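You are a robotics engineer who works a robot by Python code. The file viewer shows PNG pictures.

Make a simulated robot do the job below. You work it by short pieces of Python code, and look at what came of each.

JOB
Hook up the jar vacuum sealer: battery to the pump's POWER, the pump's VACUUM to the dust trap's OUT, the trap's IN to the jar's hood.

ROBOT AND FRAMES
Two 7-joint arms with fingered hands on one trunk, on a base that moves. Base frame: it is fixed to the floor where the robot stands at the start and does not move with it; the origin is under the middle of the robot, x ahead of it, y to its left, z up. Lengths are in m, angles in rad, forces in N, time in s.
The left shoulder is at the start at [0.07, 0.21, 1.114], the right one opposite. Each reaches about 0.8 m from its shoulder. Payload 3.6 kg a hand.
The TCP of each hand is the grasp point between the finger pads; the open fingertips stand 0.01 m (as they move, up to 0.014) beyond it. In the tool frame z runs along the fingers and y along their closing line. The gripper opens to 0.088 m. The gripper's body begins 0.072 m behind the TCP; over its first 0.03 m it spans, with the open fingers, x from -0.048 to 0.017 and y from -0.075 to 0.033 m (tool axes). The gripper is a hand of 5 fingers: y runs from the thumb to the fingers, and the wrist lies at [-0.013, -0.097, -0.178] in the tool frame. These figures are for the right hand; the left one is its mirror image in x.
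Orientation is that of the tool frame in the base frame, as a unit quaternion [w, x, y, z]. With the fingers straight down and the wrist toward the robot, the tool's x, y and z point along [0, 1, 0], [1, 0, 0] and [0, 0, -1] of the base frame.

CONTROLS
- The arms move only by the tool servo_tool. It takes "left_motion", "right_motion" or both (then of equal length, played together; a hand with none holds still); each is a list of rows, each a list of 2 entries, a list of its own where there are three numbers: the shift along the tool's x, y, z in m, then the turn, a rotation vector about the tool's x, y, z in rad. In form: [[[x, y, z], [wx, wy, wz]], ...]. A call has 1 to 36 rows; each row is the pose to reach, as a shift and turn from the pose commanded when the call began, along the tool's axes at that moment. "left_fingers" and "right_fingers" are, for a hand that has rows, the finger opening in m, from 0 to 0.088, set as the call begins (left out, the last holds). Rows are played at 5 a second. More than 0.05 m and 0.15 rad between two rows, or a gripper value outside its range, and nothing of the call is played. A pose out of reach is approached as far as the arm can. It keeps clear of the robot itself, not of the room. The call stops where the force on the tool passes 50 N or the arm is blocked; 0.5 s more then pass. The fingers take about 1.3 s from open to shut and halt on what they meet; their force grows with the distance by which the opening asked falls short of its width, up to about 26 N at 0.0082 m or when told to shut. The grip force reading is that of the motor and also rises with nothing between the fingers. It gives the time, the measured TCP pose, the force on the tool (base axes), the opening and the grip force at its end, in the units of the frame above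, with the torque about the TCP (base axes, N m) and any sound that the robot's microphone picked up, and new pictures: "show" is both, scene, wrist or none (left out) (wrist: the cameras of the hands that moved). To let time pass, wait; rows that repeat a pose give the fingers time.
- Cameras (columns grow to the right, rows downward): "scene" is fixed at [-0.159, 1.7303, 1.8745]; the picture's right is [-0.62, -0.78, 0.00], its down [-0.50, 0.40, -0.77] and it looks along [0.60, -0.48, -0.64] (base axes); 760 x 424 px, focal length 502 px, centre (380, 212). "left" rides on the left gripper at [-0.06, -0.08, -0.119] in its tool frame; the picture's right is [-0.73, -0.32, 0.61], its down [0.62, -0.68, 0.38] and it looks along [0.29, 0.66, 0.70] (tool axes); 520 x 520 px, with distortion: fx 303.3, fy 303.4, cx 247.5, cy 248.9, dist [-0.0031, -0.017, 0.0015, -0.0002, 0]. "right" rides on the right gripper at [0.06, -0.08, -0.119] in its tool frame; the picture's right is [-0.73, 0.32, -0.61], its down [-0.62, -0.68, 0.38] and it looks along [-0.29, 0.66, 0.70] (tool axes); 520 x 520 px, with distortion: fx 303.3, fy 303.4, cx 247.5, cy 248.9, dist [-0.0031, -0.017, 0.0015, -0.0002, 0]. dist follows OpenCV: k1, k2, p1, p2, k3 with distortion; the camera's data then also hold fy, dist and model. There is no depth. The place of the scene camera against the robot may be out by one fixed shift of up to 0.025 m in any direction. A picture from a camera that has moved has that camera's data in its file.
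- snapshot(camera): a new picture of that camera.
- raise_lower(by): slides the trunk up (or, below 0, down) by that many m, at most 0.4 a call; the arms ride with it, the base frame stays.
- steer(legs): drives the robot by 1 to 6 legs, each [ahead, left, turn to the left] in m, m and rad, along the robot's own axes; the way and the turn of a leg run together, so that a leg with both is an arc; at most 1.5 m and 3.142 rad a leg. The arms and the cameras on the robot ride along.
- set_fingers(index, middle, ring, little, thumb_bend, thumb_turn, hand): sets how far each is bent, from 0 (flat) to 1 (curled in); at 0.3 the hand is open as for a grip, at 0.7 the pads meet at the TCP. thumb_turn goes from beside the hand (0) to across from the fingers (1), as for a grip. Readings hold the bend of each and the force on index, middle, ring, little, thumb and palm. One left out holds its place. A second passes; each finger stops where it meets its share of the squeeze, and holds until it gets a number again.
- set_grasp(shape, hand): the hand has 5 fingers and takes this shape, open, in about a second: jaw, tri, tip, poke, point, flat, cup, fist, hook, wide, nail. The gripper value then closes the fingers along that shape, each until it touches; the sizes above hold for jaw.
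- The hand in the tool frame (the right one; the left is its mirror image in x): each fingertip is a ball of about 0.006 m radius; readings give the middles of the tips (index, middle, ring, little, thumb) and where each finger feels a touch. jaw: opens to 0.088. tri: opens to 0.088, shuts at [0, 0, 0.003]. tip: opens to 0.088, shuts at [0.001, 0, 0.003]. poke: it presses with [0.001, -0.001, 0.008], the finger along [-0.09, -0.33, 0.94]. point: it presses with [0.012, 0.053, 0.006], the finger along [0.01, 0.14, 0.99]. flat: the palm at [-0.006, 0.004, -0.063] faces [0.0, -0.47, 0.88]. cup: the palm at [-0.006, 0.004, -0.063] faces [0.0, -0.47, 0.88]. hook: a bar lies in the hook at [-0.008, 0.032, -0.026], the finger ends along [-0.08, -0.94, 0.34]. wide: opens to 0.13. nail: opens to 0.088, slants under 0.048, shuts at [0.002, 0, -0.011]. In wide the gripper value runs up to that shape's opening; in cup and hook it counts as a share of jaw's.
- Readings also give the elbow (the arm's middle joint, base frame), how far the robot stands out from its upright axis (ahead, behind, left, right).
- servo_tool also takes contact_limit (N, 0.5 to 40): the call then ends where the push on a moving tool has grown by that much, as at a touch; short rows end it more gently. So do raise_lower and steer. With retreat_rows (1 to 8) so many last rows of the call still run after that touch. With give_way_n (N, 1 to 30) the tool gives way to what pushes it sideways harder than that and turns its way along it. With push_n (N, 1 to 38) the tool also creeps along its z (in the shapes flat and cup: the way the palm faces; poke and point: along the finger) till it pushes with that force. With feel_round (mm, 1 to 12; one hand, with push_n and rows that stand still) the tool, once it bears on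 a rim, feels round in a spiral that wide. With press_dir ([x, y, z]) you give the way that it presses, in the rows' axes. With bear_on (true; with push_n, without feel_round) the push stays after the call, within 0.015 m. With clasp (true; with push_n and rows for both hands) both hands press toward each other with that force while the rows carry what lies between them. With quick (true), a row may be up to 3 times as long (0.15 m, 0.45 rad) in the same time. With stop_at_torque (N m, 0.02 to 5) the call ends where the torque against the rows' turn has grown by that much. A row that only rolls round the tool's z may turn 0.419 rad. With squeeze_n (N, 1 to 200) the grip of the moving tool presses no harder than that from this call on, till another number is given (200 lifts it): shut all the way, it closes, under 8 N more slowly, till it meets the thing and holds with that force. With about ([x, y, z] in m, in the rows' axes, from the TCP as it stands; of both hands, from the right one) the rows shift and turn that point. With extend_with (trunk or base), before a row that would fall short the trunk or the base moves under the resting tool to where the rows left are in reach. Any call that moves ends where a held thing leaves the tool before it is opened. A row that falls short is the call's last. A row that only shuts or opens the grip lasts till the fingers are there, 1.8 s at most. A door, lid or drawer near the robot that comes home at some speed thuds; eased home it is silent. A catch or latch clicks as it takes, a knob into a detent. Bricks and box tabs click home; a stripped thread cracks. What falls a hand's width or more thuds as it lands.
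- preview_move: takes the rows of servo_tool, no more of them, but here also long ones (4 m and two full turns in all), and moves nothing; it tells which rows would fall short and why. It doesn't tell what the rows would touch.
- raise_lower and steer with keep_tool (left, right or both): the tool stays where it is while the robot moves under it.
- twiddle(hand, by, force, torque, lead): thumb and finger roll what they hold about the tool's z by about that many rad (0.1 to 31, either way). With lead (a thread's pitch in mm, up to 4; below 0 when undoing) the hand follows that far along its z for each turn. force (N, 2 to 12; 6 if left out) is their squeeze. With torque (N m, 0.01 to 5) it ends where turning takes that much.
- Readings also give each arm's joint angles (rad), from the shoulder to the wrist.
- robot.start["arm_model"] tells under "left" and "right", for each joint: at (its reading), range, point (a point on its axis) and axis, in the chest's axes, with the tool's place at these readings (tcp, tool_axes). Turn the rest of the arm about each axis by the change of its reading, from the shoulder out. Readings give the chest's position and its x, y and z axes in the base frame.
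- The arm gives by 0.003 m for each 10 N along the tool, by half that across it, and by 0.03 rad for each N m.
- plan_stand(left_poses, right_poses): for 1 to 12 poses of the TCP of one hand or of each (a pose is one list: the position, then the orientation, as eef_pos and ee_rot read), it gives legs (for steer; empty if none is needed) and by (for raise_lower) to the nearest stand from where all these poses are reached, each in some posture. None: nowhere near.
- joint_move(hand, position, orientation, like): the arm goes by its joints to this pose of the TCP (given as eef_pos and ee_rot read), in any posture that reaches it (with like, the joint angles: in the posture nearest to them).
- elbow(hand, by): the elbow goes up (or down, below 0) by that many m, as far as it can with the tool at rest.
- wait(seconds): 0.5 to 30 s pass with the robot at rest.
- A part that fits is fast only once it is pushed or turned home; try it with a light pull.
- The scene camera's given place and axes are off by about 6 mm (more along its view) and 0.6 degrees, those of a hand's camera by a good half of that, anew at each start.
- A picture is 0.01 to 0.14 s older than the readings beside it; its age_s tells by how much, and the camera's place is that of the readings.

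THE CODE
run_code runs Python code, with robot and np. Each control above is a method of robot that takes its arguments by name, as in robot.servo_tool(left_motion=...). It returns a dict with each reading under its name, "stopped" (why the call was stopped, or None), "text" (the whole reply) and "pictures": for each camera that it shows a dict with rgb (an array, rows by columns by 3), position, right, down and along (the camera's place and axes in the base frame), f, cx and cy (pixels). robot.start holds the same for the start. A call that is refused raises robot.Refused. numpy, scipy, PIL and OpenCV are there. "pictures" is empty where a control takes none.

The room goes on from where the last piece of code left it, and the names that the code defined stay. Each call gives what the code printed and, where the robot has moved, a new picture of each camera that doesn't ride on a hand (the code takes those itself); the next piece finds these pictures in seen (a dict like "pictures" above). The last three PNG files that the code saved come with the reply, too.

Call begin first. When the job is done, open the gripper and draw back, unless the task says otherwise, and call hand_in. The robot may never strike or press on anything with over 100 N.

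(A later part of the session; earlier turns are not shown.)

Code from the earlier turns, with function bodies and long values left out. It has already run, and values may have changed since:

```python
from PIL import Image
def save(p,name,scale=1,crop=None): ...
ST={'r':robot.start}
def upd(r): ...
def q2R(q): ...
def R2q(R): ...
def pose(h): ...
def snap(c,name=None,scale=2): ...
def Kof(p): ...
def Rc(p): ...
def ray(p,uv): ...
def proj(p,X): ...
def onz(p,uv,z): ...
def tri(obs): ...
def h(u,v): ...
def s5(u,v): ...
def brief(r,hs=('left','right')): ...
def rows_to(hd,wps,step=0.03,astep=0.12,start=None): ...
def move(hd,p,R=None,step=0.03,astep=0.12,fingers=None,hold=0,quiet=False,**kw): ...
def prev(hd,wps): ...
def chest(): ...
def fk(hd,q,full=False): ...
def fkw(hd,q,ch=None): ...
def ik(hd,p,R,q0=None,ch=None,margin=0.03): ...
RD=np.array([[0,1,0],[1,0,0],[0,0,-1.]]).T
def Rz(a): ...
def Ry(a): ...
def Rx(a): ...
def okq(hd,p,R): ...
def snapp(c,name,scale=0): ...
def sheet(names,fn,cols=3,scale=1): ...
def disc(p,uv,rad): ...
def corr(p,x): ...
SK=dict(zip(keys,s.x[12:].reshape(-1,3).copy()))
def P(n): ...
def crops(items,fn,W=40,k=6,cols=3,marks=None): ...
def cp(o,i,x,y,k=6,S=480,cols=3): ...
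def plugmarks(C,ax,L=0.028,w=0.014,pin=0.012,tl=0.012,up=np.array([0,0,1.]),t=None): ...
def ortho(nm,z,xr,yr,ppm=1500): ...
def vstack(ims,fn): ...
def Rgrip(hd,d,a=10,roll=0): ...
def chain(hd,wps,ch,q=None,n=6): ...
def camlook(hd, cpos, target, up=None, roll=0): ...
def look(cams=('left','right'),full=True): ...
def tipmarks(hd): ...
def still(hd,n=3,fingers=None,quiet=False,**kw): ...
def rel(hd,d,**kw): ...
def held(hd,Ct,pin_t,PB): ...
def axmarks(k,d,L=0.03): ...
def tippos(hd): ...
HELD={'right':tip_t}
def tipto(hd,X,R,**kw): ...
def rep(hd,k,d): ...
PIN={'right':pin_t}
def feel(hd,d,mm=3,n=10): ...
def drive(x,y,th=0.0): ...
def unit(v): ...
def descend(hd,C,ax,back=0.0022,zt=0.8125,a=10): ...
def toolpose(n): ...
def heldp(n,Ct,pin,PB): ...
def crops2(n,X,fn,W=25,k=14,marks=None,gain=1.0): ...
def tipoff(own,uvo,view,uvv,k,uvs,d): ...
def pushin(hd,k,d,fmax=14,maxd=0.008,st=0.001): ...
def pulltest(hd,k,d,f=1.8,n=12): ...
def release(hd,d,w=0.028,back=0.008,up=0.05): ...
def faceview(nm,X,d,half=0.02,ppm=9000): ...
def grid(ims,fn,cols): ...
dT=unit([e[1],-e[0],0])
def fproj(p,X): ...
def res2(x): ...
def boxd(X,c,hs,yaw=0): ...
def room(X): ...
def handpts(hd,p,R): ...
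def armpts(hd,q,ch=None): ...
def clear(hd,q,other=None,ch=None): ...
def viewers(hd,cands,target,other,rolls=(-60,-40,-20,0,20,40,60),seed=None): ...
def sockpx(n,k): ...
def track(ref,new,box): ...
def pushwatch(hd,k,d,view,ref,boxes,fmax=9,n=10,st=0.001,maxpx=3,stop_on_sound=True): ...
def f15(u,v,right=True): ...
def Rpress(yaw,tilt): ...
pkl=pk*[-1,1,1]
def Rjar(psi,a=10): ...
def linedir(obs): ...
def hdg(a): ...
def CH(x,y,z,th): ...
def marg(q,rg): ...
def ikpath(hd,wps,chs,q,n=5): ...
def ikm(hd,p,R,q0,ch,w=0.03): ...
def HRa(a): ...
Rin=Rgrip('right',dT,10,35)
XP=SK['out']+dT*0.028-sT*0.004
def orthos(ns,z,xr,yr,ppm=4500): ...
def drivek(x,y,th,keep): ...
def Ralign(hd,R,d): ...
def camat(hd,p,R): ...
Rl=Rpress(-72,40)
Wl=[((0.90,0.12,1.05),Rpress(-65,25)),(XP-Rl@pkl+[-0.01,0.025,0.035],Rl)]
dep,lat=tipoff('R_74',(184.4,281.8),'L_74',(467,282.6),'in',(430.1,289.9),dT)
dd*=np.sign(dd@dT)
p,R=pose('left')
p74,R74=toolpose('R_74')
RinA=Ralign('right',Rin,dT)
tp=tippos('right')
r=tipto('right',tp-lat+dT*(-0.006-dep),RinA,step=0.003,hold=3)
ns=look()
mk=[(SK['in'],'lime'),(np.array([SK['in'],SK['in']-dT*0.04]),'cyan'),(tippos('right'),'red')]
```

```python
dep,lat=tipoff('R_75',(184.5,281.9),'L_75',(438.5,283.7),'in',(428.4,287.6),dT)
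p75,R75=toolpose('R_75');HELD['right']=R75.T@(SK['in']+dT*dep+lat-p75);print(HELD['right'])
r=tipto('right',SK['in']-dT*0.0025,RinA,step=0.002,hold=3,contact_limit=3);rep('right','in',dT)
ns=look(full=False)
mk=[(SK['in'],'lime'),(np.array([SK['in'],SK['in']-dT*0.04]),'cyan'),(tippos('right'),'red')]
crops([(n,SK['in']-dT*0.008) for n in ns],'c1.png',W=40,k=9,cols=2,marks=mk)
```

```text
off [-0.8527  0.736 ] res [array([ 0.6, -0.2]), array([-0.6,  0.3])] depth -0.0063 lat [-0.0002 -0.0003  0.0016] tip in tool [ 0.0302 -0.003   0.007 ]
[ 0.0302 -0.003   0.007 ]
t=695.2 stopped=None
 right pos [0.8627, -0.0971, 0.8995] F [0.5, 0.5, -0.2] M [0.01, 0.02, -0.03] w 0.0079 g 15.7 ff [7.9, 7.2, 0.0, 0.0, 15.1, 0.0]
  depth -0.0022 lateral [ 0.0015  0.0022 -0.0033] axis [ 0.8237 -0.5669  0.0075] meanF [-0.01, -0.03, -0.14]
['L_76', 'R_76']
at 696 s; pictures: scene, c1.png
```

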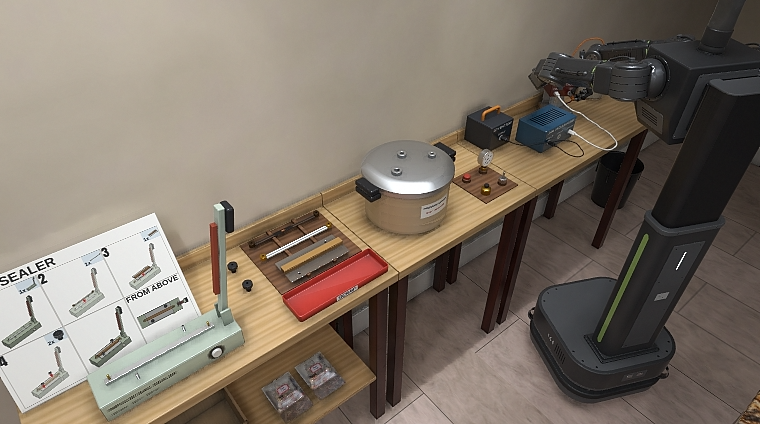

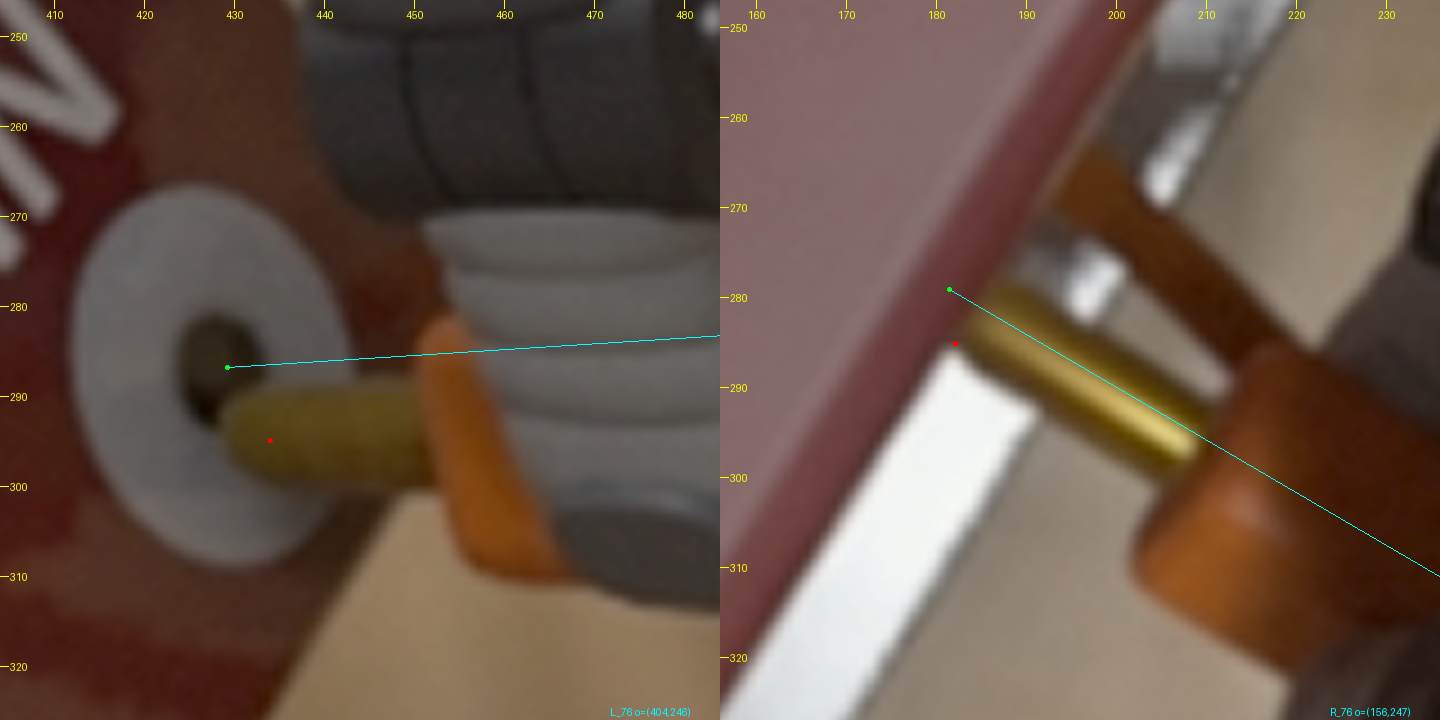

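```python
dep,lat=tipoff('R_76',(184.5,281.9),'L_76',(432,294.7),'in',(428.4,287.6),dT)
r=rel('right',-lat*0.85-dT*0.0005,step=0.002,hold=3);rep('right','in',dT)
ns=look(full=False)
mk=[(SK['in'],'lime'),(np.array([SK['in'],SK['in']-dT*0.04]),'cyan'),(tippos('right'),'red')]
crops([(n,SK['in']-dT*0.008) for n in ns],'c1.png',W=40,k=9,cols=2,marks=mk)
```

```text
off [-0.8631  0.7694] res [array([-1.7,  0.5]), array([ 1.6, -0.9])] depth -0.0015 lat [ 0.0007  0.0011 -0.0032] tip in tool [ 0.0306 -0.0029  0.009 ]
t=696.8 stopped=None
 right pos [0.862, -0.0993, 0.9047] F [-0.4, 0.0, -0.8] M [0.02, -0.02, -0.03] w 0.0079 g 15.3 ff [7.9, 7.3, 0.0, 0.0, 15.1, 0.0]
  depth -0.0015 lateral [0.0002 0.0003 0.0019] axis [ 0.8237 -0.5669  0.0075] meanF [-0.02, 0.4, -0.29]
['L_77', 'R_77']
at 697 s; pictures: scene, c1.png
```

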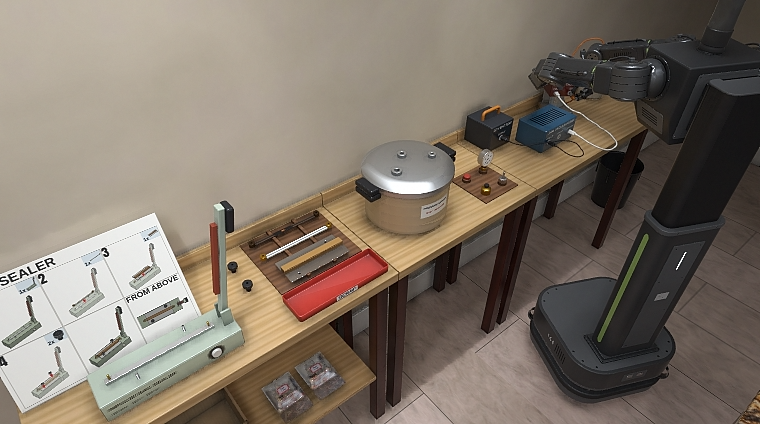

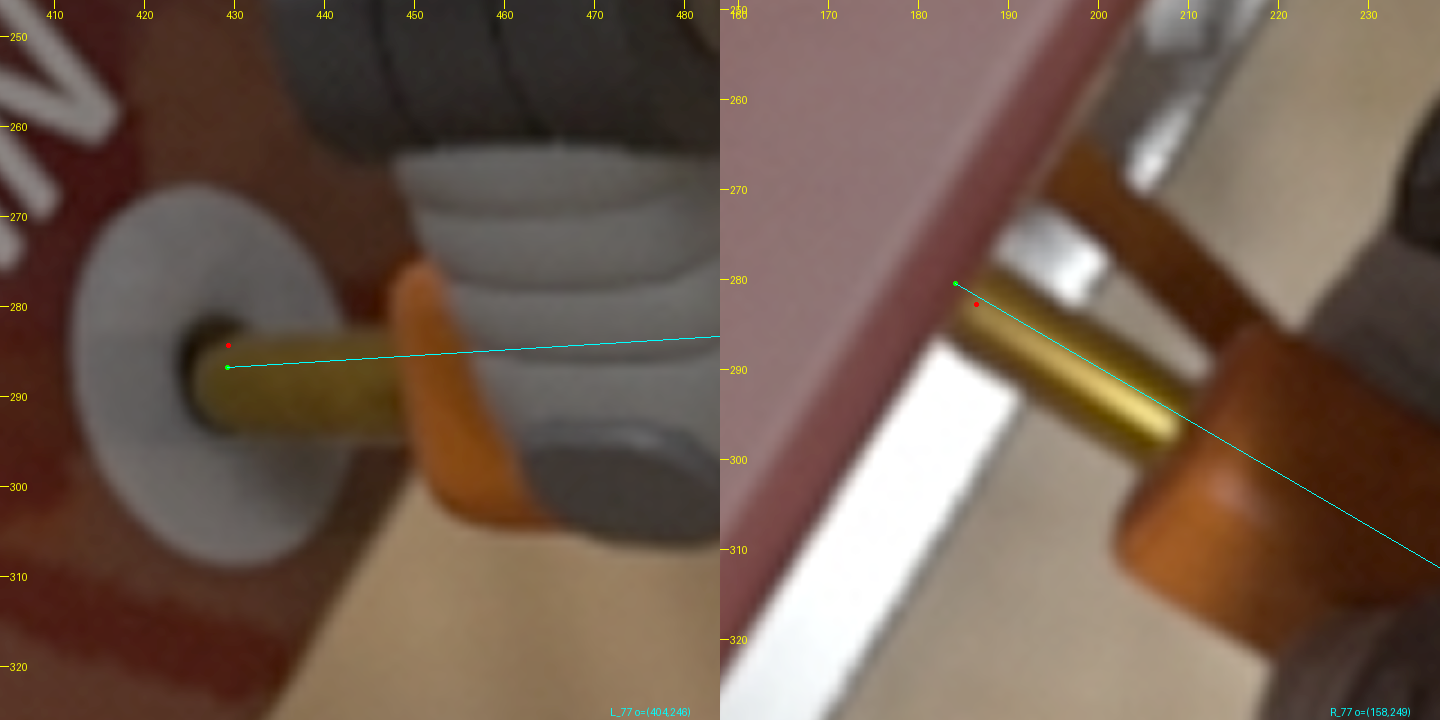

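```python
rel('right',[0,0,0.0003],hold=1,quiet=True)
ref=snap('left');bx=[(290,290,365,385),(300,110,380,185)]
r=pushwatch('right','in',dT,'left',ref,bx,fmax=9,n=16,st=0.001,maxpx=4)
print(r['left_force'])
ns=look(full=False)
crops([(n,SK['in']-dT*0.008) for n in ns],'c1.png',W=50,k=7,cols=2)
```

```text
depth -0.0001 ax -0.3 lat [-0.  -0.  -0.3] None None [0. 0.] [ 0. -0.] [8.0, 7.2, 0.0, 0.0, 15.1, 0.1]
depth -0.0009 ax -0.1 lat [-0. -0. -0.] None None [0. 0.] [ 0. -0.] [8.1, 7.3, 0.0, 0.0, 15.1, 0.1]
depth 0.0010 ax -0.3 lat [ 0.   0.1 -0.2] None None [0. 0.] [-0. -0.] [8.3, 7.1, 0.0, 0.1, 15.1, 0.0]
depth 0.0019 ax -0.7 lat [-0.4 -0.6 -0. ] None None [0.  0.1] [-0.  -0.1] [9.0, 6.8, 0.1, 0.0, 15.0, 0.1]
depth 0.0022 ax -1.3 lat [-0.4 -0.6 -0.7] None None [-0.1 -0.1] [-0.1 -0.1] [8.3, 7.4, 0.1, 0.0, 15.1, 0.0]
depth 0.0036 ax -2.6 lat [-0.5 -0.7 -0.3] None None [-0.1 -0.1] [-0.1 -0.1] [8.6, 7.3, 0.0, 0.0, 15.0, 0.0]
depth 0.0041 ax -2.7 lat [-0.  -0.1  0. ] None None [-0.2 -0.2] [-0.1 -0.1] [8.0, 7.7, 0.0, 0.1, 15.2, 0.1]
depth 0.0046 ax -3.6 lat [-0.2 -0.3 -0.6] None None [-0.2 -0.2] [-0.2 -0.2] [8.4, 7.6, 0.0, 0.0, 15.1, 0.0]
depth 0.0060 ax -2.9 lat [-0.4 -0.5 -1.2] None None [-0.2 -0.2] [-0.2 -0.2] [8.4, 7.5, 0.0, 0.0, 15.1, 0.0]
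depth 0.0074 ax -2.8 lat [-0.4 -0.6 -0.1] None None [-0.2 -0.2] [-0.1 -0.1] [7.8, 7.7, 0.1, 0.0, 15.3, 0.1]
depth 0.0086 ax -3.1 lat [-0.2 -0.2 -0.4] None None [-0.2 -0.2] [-0.1 -0.1] [7.6, 7.7, 0.1, 0.1, 15.3, 0.0]
depth 0.0084 ax -4.2 lat [ 0.2  0.3 -0.5] None None [-0.3 -0.3] [-0.2 -0.2] [7.9, 7.9, 0.1, 0.0, 15.4, 0.0]
depth 0.0089 ax -5.1 lat [-0.3 -0.4 -0.5] None None [-0.4 -0.4] [-0.2 -0.2] [7.9, 7.9, 0.0, 0.0, 15.3, 0.0]
depth 0.0104 ax -6.8 lat [-0.6 -0.9 -0.9] None None [-0.4 -0.5] [-0.4 -0.3] [8.3, 7.9, 0.0, 0.0, 15.2, 0.0]
depth 0.0110 ax -7.4 lat [-0.7 -1.  -0.7] None None [-0.6 -0.7] [-0.5 -0.4] [8.5, 8.0, 0.1, 0.0, 15.3, 0.0]
depth 0.0108 ax -8.1 lat [-0.5 -0.7  0.9] None None [-0.8 -0.8] [-0.5  0.2] [8.0, 7.8, 0.1, 0.0, 16.2, 0.0]
[2.5, -1.8, 16.1]
['L_78', 'R_78']
at 710 s; pictures: scene, c1.png
```

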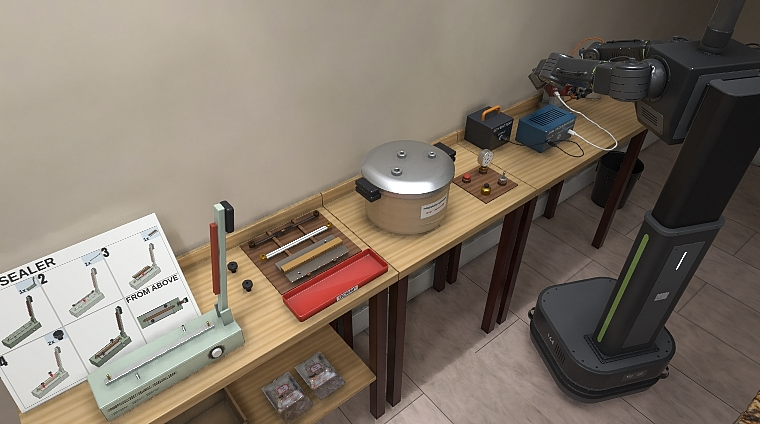

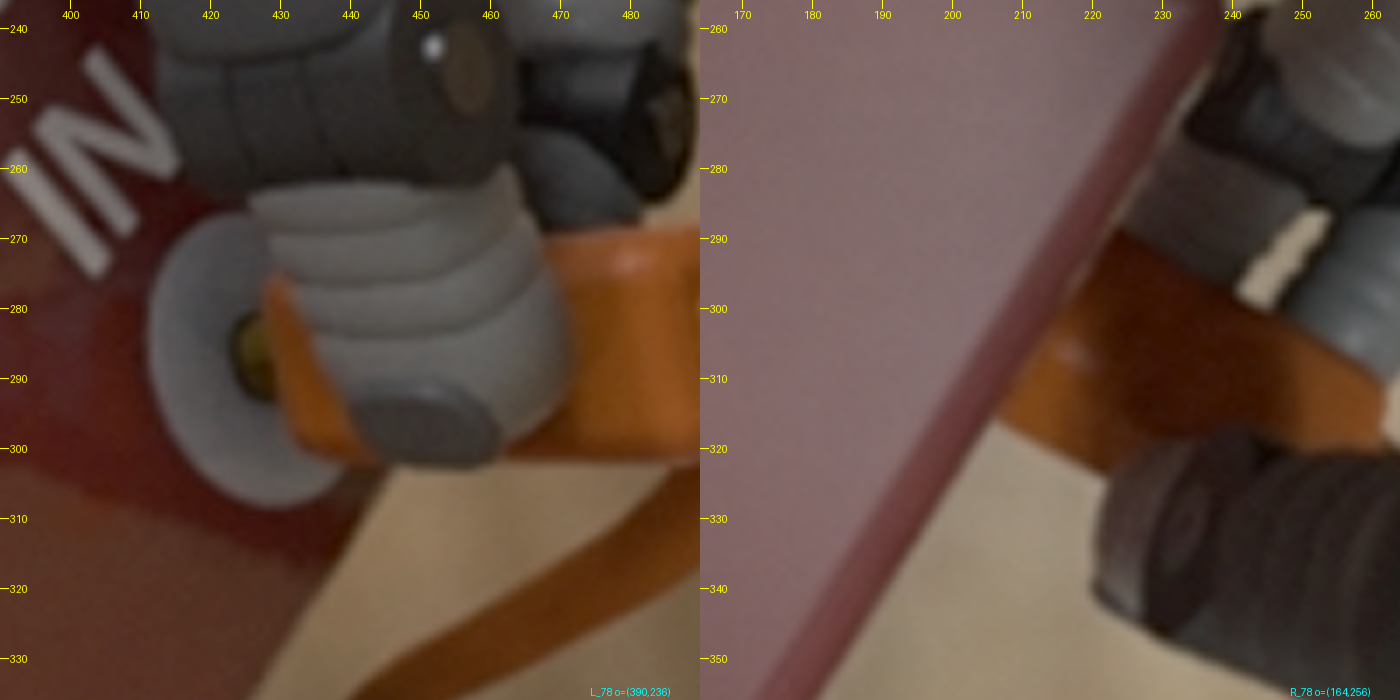

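```python
r=pushwatch('right','in',dT,'left',ref,bx,fmax=15,n=14,st=0.001,maxpx=5)
print(r['left_force'],r['right_joint angles'])
ns=look()
crops([(n,SK['in']-dT*0.008) for n in ns],'c1.png',W=50,k=7,cols=2)
```

```text
depth 0.0113 ax -9.6 lat [-0.8 -1.2 -0.5] None None [-0.7 -0.6] [-0.2 -0.1] [8.4, 8.1, 0.0, 0.0, 15.8, 0.0]
depth 0.0113 ax -9.9 lat [-0.1 -0.1 -0.4] None None [-0.7 -0.7] [-0.1 -0. ] [8.1, 8.1, 0.1, 0.0, 16.1, 0.0]
depth 0.0128 ax -11.2 lat [-0.3 -0.5 -0.6] None None [-0.8 -0.7] [-0.2 -0.1] [8.7, 8.1, 0.0, 0.0, 16.2, 0.0]
depth 0.0145 ax -8.7 lat [-0.4 -0.6  0.4] None None [-0.6 -0.6] [-0.3  0. ] [8.7, 7.8, 0.0, 0.0, 16.1, 0.1]
depth 0.0172 ax -8.8 lat [-0.3 -0.4 -0.6] snap None [-0.6 -0.7] [-1.3  0.7] [8.1, 7.8, 0.1, 0.1, 16.1, 0.0]
[0.7, -0.8, 17.6] [1.344, 0.044, -1.766, 0.578, 1.475, -1.197, 2.47]
['L_79', 'R_79']
at 714 s; pictures: scene, full.png, c1.png
```

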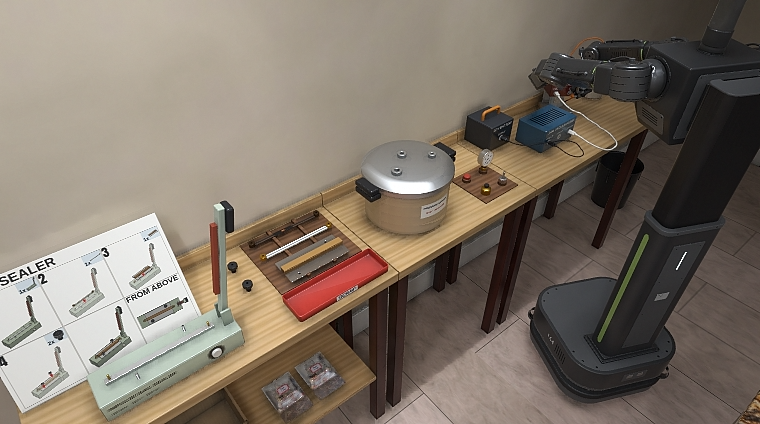

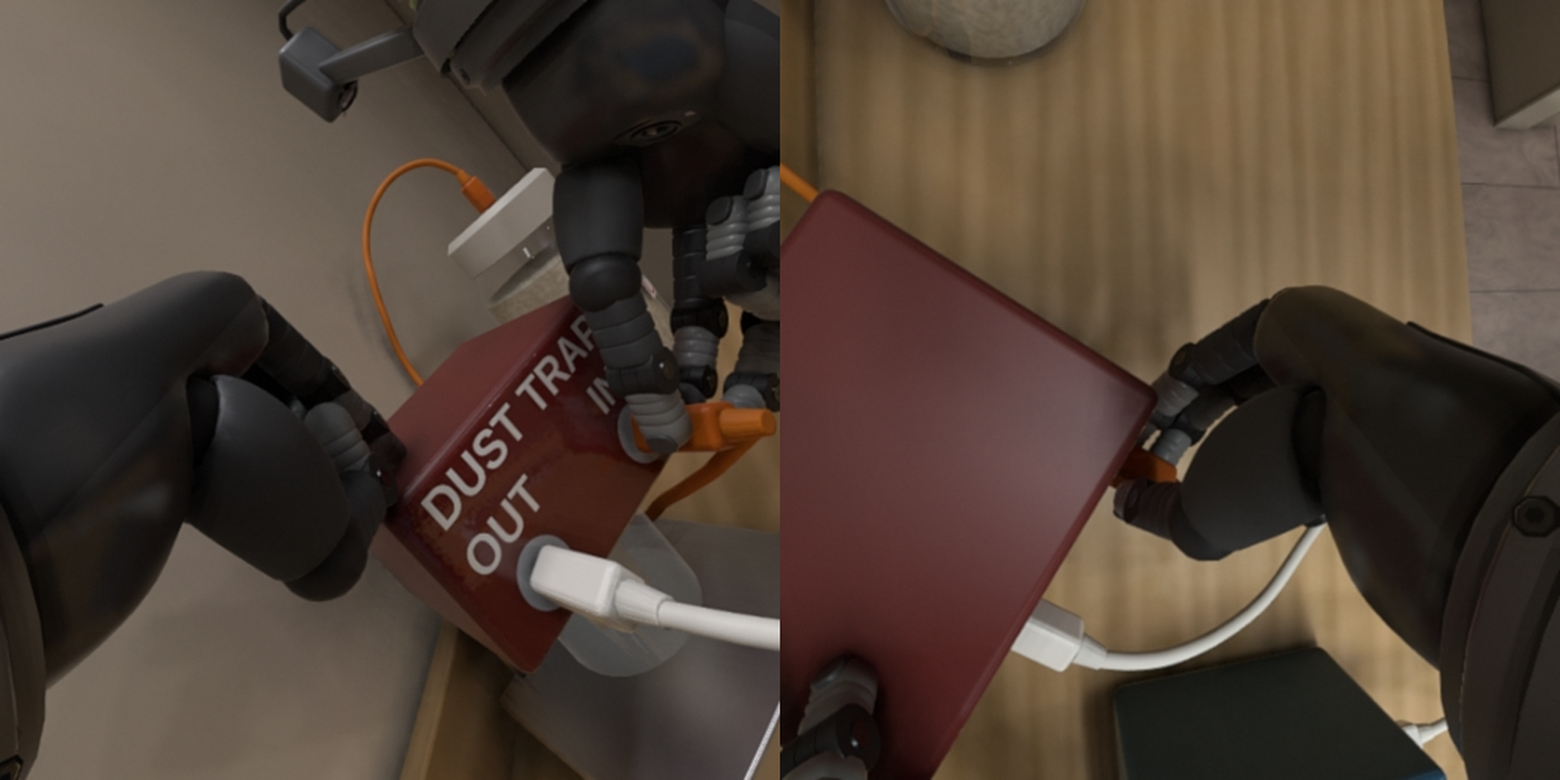

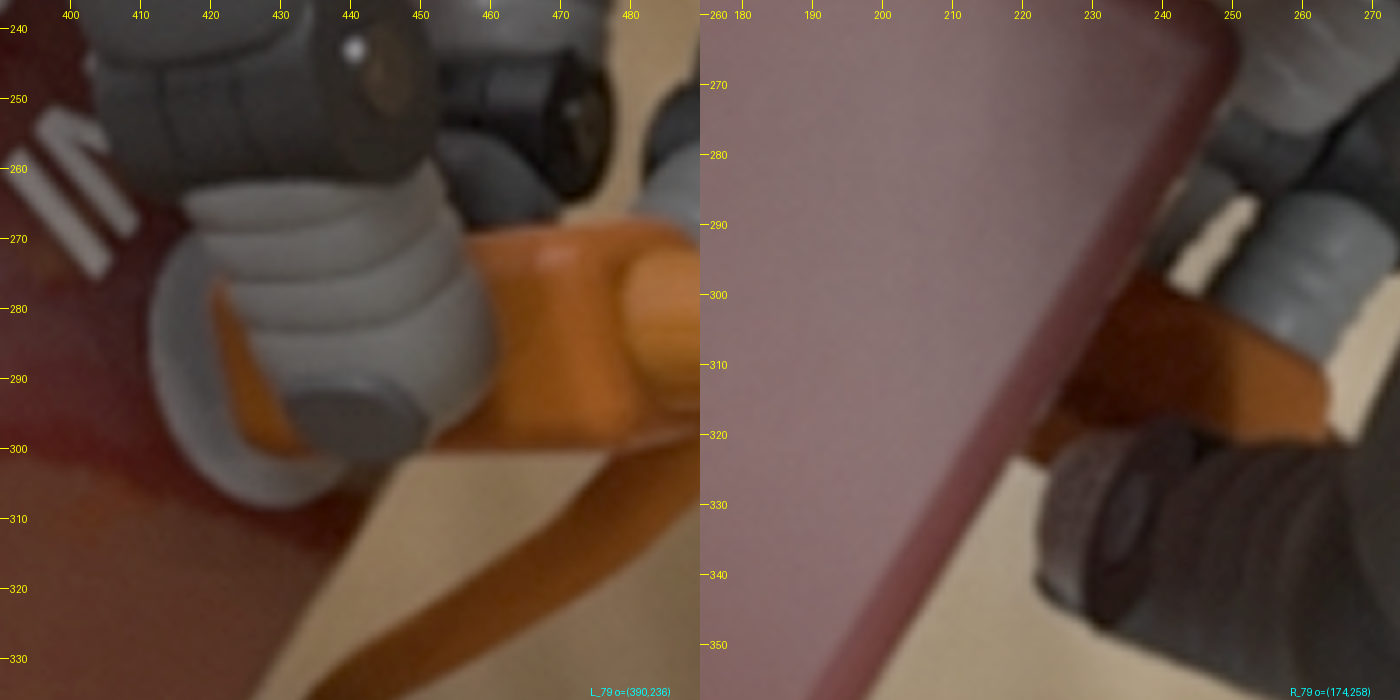

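```python
r=pushwatch('right','in',dT,'left',ref,bx,fmax=12,n=4,st=0.0008,maxpx=5,stop_on_sound=False)
r=pulltest('right','in',dT,f=2.5,n=20)
print(r['left_force'])
```

```text
depth 0.0176 ax -11.5 lat [-0.4 -0.6  1.6] None None [-0.8 -0.8] [-5.9  5.1] [8.2, 7.8, 0.1, 0.0, 16.8, 0.1]
depth 0.0175 ax -11.4 lat [-0.6 -0.9  1.7] None None [-0.8 -0.8] [-5.9  5.1] [8.3, 7.9, 0.0, 0.0, 16.8, 0.0]
depth 0.0176 ax -12.9 lat [-0.5 -0.7  0.2] None None [-0.9 -0.9] [-8.1  6.9] [8.4, 7.8, 0.1, 0.0, 16.9, 0.0]
depth 0.0173 F [-8.13  5.54  1.95] None
depth 0.0173 F [-7.57  5.94  1.85] None
depth 0.0169 F [-6.59  3.42  0.21] None
depth 0.0167 F [-5.71  3.    2.14] None
depth 0.0163 F [-2.71  2.45  2.2 ] None
depth 0.0163 F [-1.76  2.28  0.38] None
depth 0.0158 F [0.97 0.96 1.94] None
depth 0.0156 F [3.07 0.71 0.82] None
depth 0.0153 F [ 5.   -0.84  0.54] None
[0.1, -1.7, 17.8]
at 725 s; pictures: scene
```

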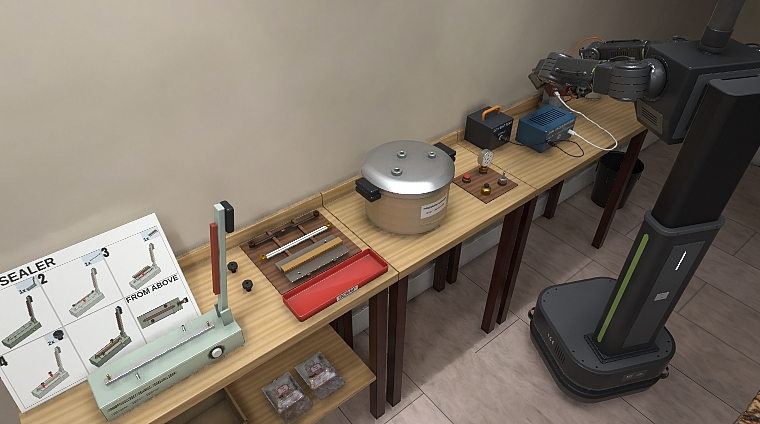

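```python
r=rel('right',dT*0.002,hold=3);print(r['right_mean force'])
p,R=pose('right');print(prev('right',[(p-R[:,2]*0.045-dT*0.012,R)]))
r=release('right',dT,w=0.028,back=0.012,up=0.045);print(r.get('heard'),r['right_joint angles'])
ns=look(full=False)
crops([('L_80',SK['in']-dT*0.015)],'c1.png',W=70,k=6,cols=1)
r=rel('left',[0,0,0.012],step=0.003,hold=1)
r=rel('left',[-0.02,0.05,0.03],step=0.015,hold=1)
ns=look()
```

```text
t=725.5 stopped=None
 right pos [0.8751, -0.1111, 0.9041] F [0.9, 0.4, 1.5] M [0.02, 0.01, -0.02] w 0.0075 g 15.2 ff [7.1, 6.4, 0.0, 0.0, 15.3, 0.0]
[1.42, 0.8, 1.12]
every row is in reach
right fingertips at the last pose, as now bent (base frame): [[0.847, -0.13, 0.935], [0.835, -0.12, 0.932], [0.804, -0.123, 0.984], [0.795, -0.118, 0.986], [0.849, -0.11, 0.946]]
t=727.8 stopped=None
 right pos [0.8761, -0.1109, 0.9048] F [0.4, -0.3, 0.3] M [0.02, -0.01, -0.03] w 0.0278 g 0.2 ff [0.1, 0.0, 0.0, 0.0, 0.1, 0.0]
t=729.3 stopped=None
 right pos [0.8436, -0.1204, 0.9402] F [-0.6, 0.8, 0.3] M [-0.02, -0.01, -0.02] w 0.0278 g 0.0 ff [0.0, 0.1, 0.0, 0.1, 0.1, 0.0]
None [1.463, 0.278, -1.812, 1.031, 1.463, -1.239, 2.684]
['L_80', 'R_80']
t=731.6 stopped=None
 left pos [0.9491, -0.0745, 0.9614] F [0.0, 0.2, 4.3] M [0.0, 0.01, -0.02] w 0.0000 g 0.1 ff [3.2, 0.0, 0.0, 0.0, 0.0, 0.0]
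t=733.1 stopped=None
 left pos [0.9288, -0.0227, 0.9893] F [0.4, -0.5, -0.2] M [0.0, -0.01, -0.01] w 0.0000 g 0.1 ff [0.0, 0.0, 0.0, 0.0, 0.0, 0.1]
['L_81', 'R_81']
at 734 s; pictures: scene, c1.png, full.png
```

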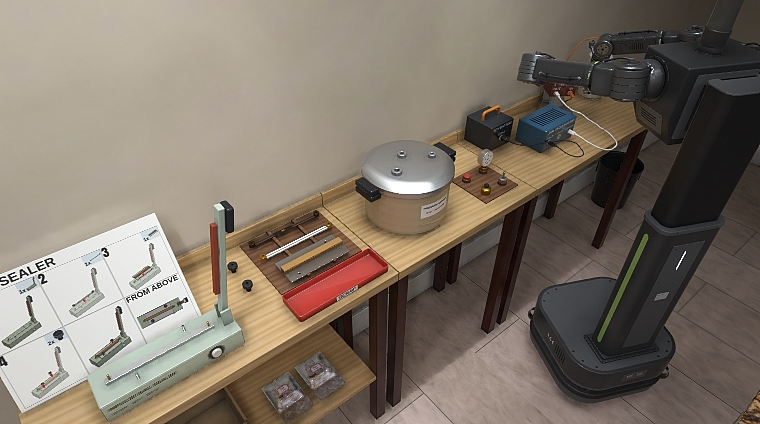

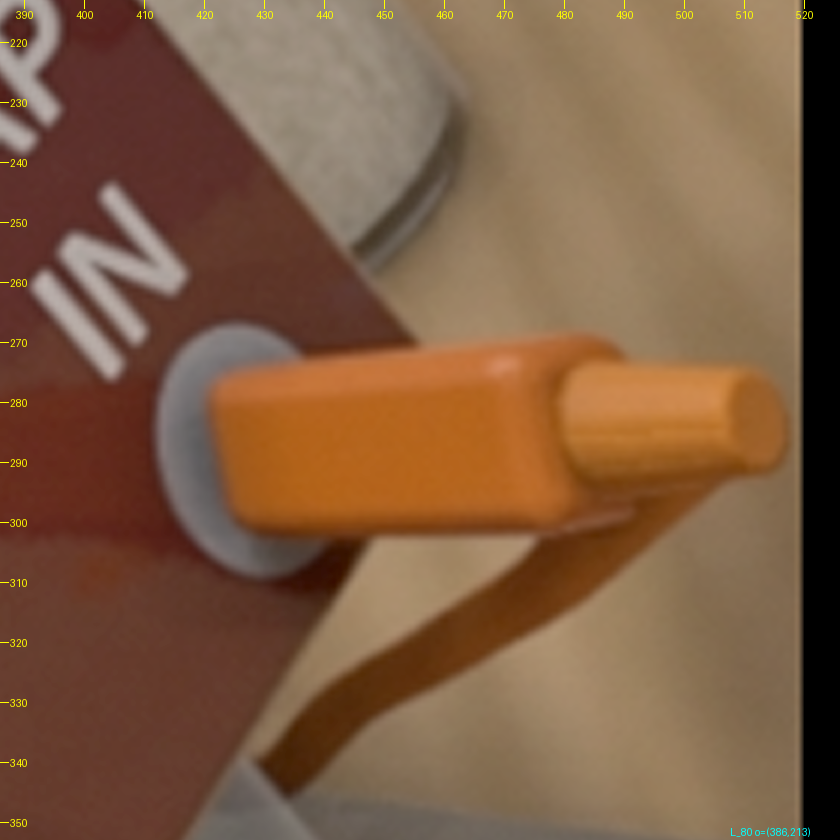

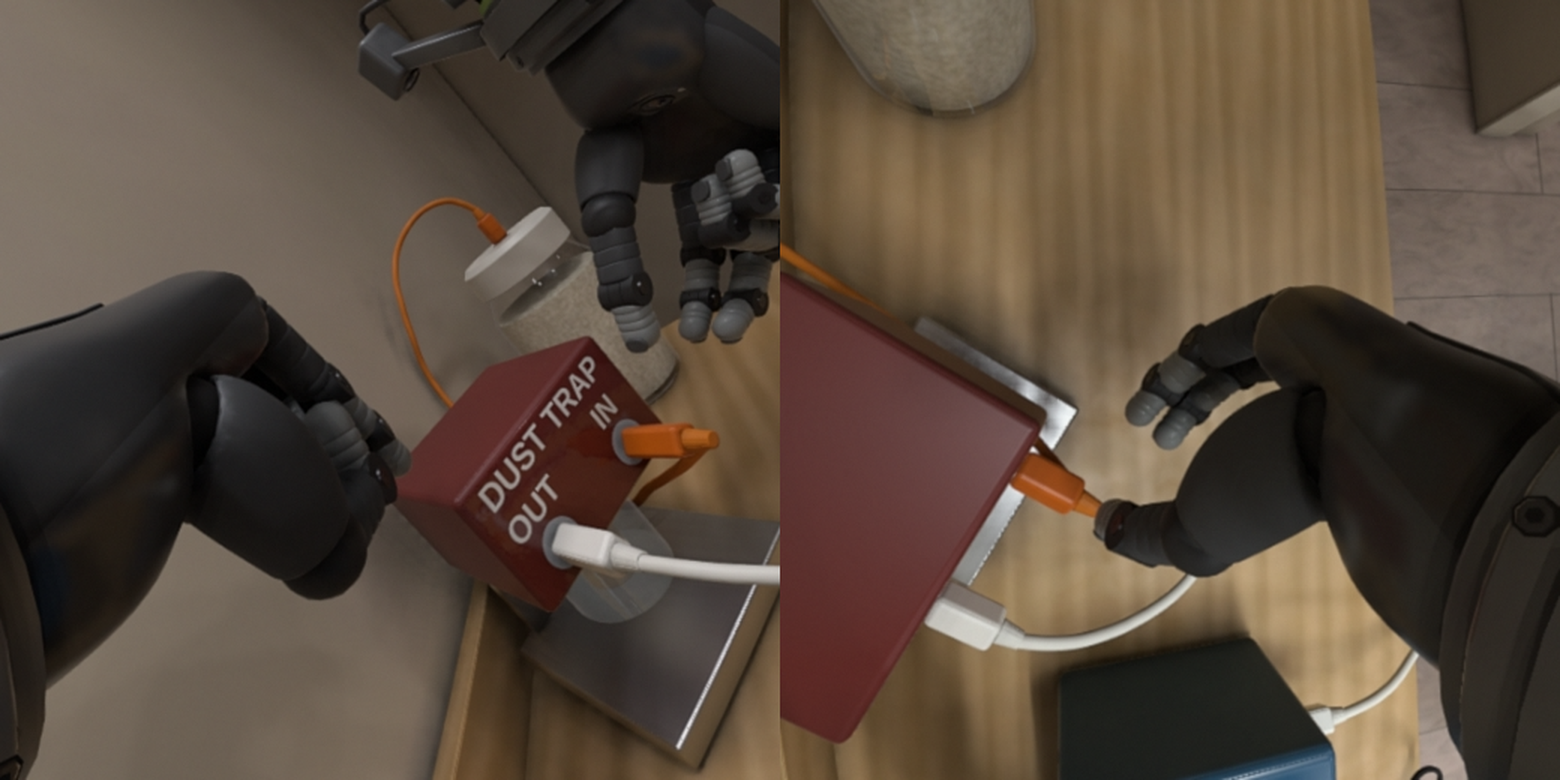

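```python
Wl=[((0.88,0.14,1.07),Rpress(-55,15)),((0.82,0.26,1.08),Rz(-30)@RD)]
print(prev('left',Wl))
for p,R in Wl: move('left',p,R,step=0.025,astep=0.1)
W=[((0.80,-0.13,0.99),Rgrip('right',hdg(0),10,25)),((0.72,-0.17,0.99),Rgrip('right',hdg(45),10,8)),((0.70,-0.22,0.97),Rz(-10)@RD)]
print(prev('right',W))
for p,R in W: r=move('right',p,R,step=0.025,astep=0.1)
print(r['right_joint angles'])
ns=look()
```

```text
every row is in reach
left fingertips at the last pose, as now bent (base frame): [[0.819, 0.256, 1.078], [0.821, 0.266, 1.12], [0.825, 0.279, 1.127], [0.83, 0.288, 1.133], [0.815, 0.255, 1.115]]
t=735.8 stopped=None
 left pos [0.8809, 0.1373, 1.0696] F [0.4, -0.1, 0.7] M [0.02, -0.02, -0.02] w 0.0000 g 0.0 ff [0.0, 0.0, 0.1, 0.0, 0.0, 0.0]
t=738.3 stopped=None
 left pos [0.8195, 0.2605, 1.0797] F [-0.5, 0.7, 0.8] M [0.0, 0.01, 0.0] w 0.0000 g 0.0 ff [0.1, 0.0, 0.0, 0.1, 0.0, 0.1]
every row is in reach
right fingertips at the last pose, as now bent (base frame): [[0.721, -0.215, 0.967], [0.718, -0.23, 0.966], [0.69, -0.239, 1.017], [0.687, -0.248, 1.022], [0.679, -0.216, 0.968]]
t=740.3 stopped=None
 right pos [0.7999, -0.1288, 0.99] F [-0.3, 0.3, 0.8] M [-0.02, 0.01, -0.01] w 0.0278 g 0.1 ff [0.0, 0.0, 0.0, 0.0, 0.1, 0.0]
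t=742.6 stopped=None
 right pos [0.7218, -0.1714, 0.9922] F [0.0, -0.1, 0.0] M [0.0, 0.02, -0.01] w 0.0278 g 0.0 ff [0.1, 0.0, 0.0, 0.0, 0.0, 0.0]
t=745.3 stopped=None
 right pos [0.6967, -0.2194, 0.9673] F [-0.6, -0.9, 0.0] M [0.01, -0.02, -0.03] w 0.0278 g 0.0 ff [0.0, 0.0, 0.0, 0.0, 0.0, 0.0]
[1.744, 0.969, -2.166, 1.841, 0.942, -0.642, 1.009]
['L_82', 'R_82']
at 746 s; pictures: scene, full.png
```

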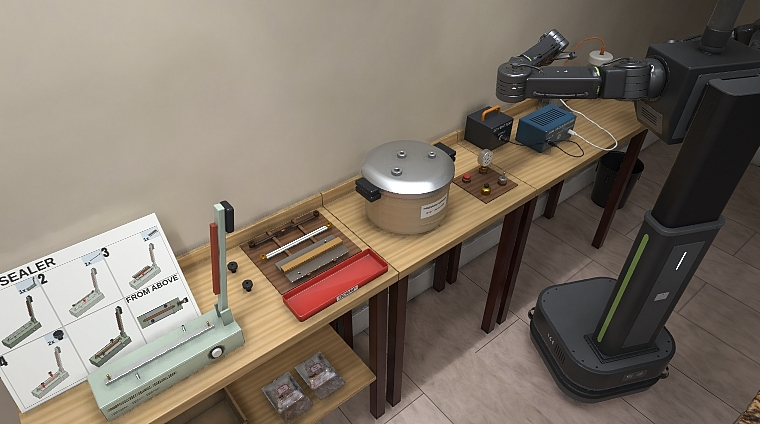

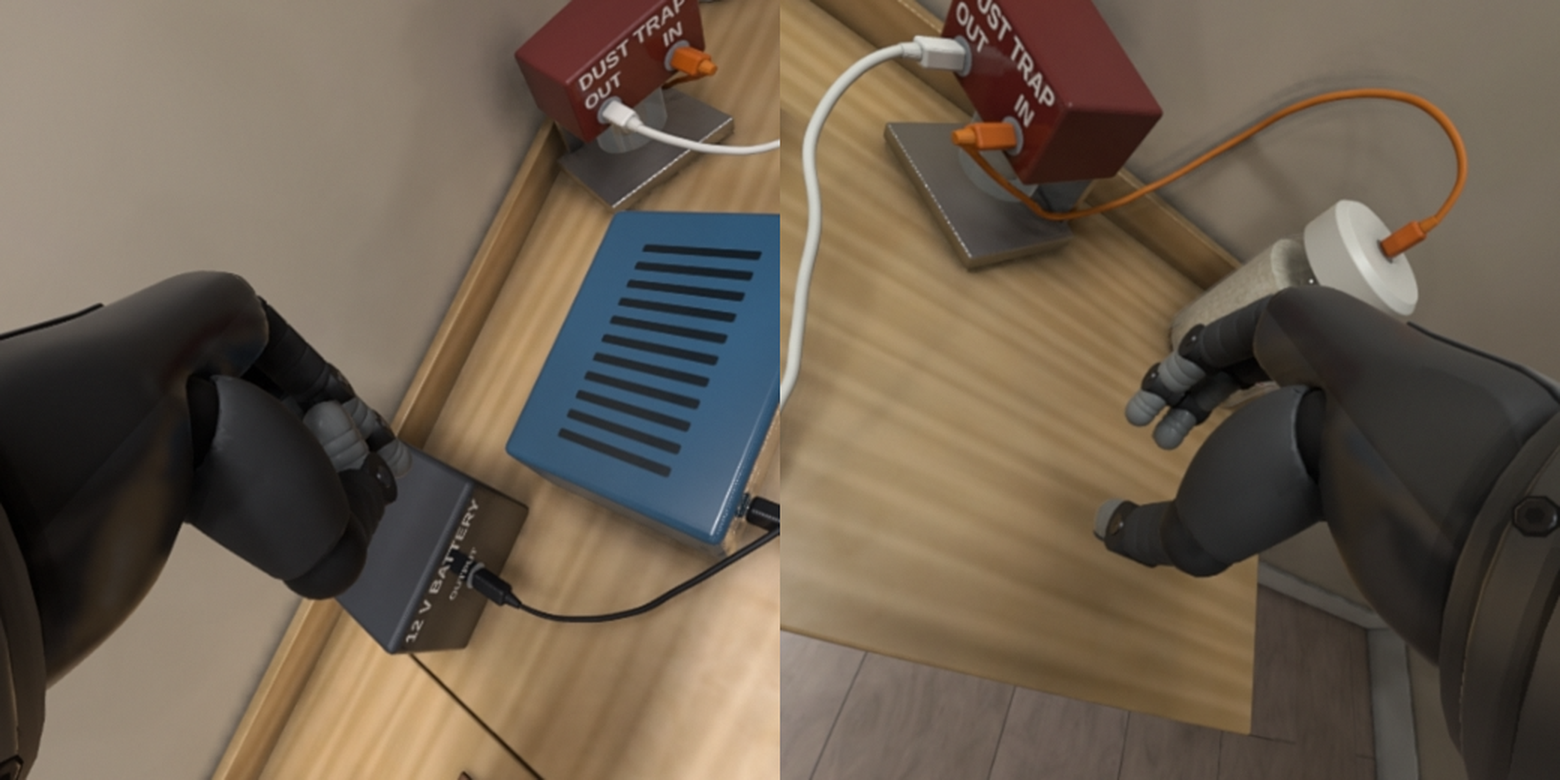

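```python
rel('right',[0,0,0.08])
r=upd(robot.set_grasp(shape='jaw',hand='left'));r=upd(robot.set_grasp(shape='jaw',hand='right'))
r=upd(robot.steer(legs=[[-0.2,0,0]]));print(r['stopped'],r['robot x, y, heading'])
r=drive(0.06,0.05,0.0)
print(pose('left')[0],pose('right')[0])
print(prev('left',[((0.54,0.27,1.03),Rz(0)@RD)]));print(prev('right',[((0.55,-0.20,1.05),Rz(0)@RD)]))
move('left',(0.54,0.27,1.03),RD);move('right',(0.55,-0.20,1.05),RD)
r=upd(robot.wait(seconds=5));print(r.get('heard'))
ns=look()
```

```text
t=746.9 stopped=None
 right pos [0.697, -0.2214, 1.0487] F [-0.5, 0.0, -0.1] M [0.02, -0.01, -0.02] w 0.0278 g 0.1 ff [0.1, 0.0, 0.1, 0.0, 0.1, 0.0]
None [0.1117, 0.3049, -0.423]
t=754.3 stopped=None
 left pos [0.5221, 0.2974, 1.0799] F [0.1, 0.5, 0.1] M [0.01, 0.02, 0.0] w 0.0832 g 0.1 ff [0.1, 0.1, 0.1, 0.0, 0.0, 0.0]
 right pos [0.606, -0.1907, 1.049] F [-0.1, -0.2, 1.2] M [-0.01, -0.01, -0.02] w 0.0808 g 0.1 ff [0.0, 0.1, 0.1, 0.1, 0.0, 0.1]
[0.0555, 0.0485, -0.007] [0.618, 0.267, 0.567, 0.533]
[0.5221 0.2974 1.0799] [ 0.606  -0.1907  1.049 ]
every row is in reach
left fingertips at the last pose, as now bent (base frame): [[0.59, 0.266, 1.028], [0.59, 0.28, 1.027], [0.59, 0.294, 1.03], [0.585, 0.306, 1.045], [0.49, 0.271, 1.029]]
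every row is in reach
right fingertips at the last pose, as now bent (base frame): [[0.6, -0.196, 1.048], [0.601, -0.21, 1.047], [0.602, -0.224, 1.05], [0.599, -0.237, 1.066], [0.501, -0.2, 1.049]]
t=756.4 stopped=None
 left pos [0.5406, 0.2692, 1.0311] F [0.4, -0.6, 0.0] M [0.0, 0.01, 0.0] w 0.0832 g 0.1 ff [0.0, 0.1, 0.0, 0.0, 0.0, 0.0]
t=757.6 stopped=None
 right pos [0.5504, -0.2006, 1.051] F [-0.7, -1.1, 0.0] M [0.01, -0.01, 0.0] w 0.0808 g 0.0 ff [0.1, 0.0, 0.1, 0.1, 0.0, 0.0]
None
['L_83', 'R_83']
at 763 s; pictures: scene, full.png
```

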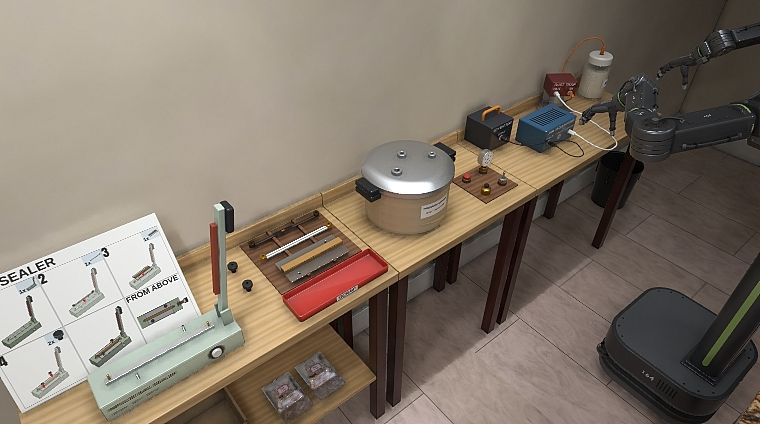

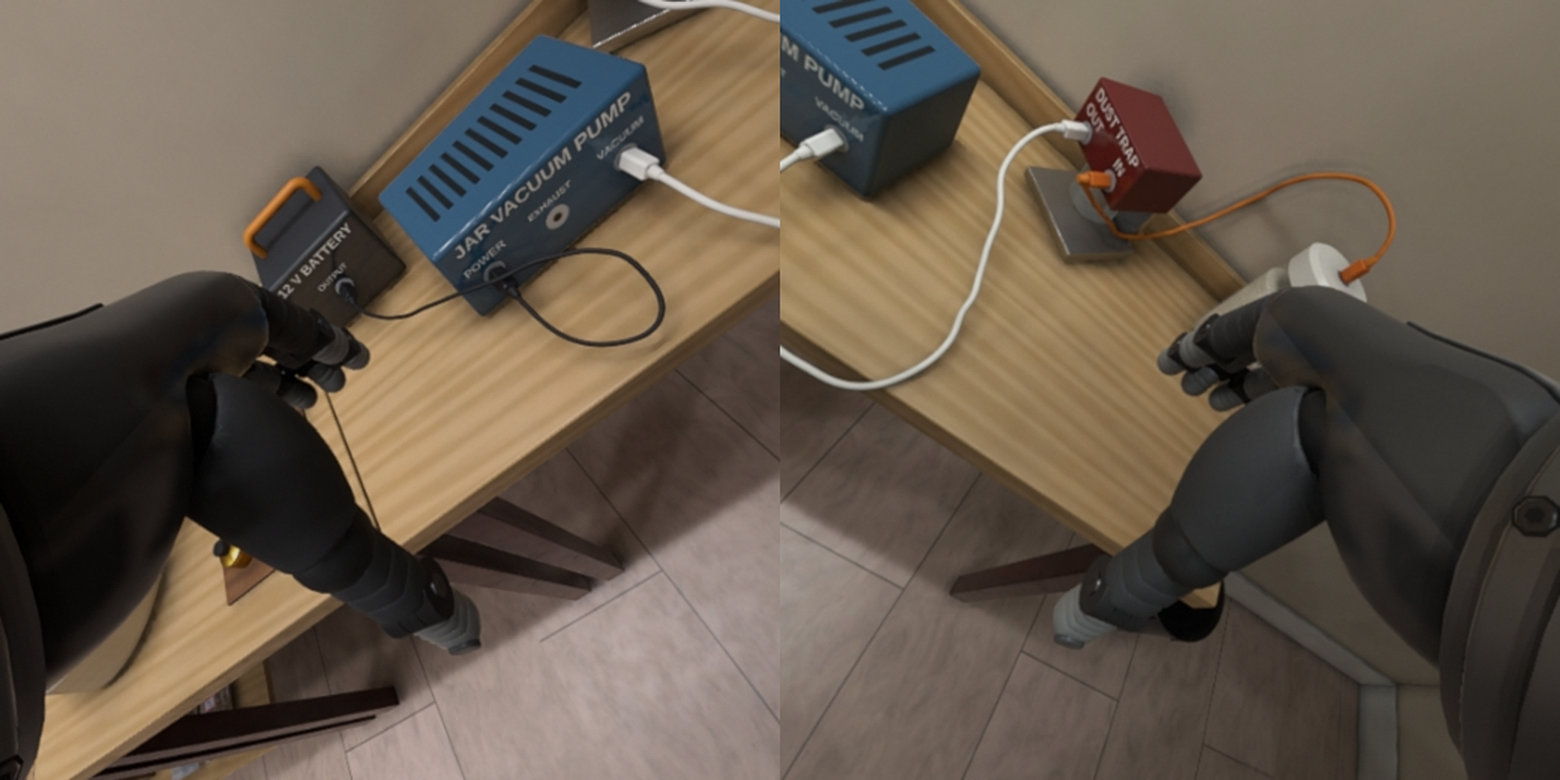

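```python
crops([('L_82',SK['bat']),('L_83',SK['pow']),('R_83',SK['vac']),('R_82',SK['out']),('R_82',SK['in']),('R_82',SK['jar'])],'c1.png',W=32,k=7,cols=3)
a=np.asarray(robot.start['pictures']['scene']['rgb']);b=np.asarray(snap('scene')['rgb'])
im=np.concatenate([a[20:250,340:680],b[20:250,340:680]],1)
Image.fromarray(im).resize((im.shape[1]*2,im.shape[0]*2),Image.LANCZOS).save('cmp.png')
for nm,bxx in dict(battery=(468,108,510,135),pump=(522,110,570,135),trap=(546,72,578,90),jar=(584,55,612,92),cooker=(370,145,450,225)).items():
    print(nm,track({'rgb':a},{'rgb':b},bxx))
```

```text
battery [-0. -0.]
pump [-0.  0.]
trap [-0.  -0.1]
jar [-0.   0.1]
cooker [-0.  0.]
at 765 s; pictures: c1.png, cmp.png
```

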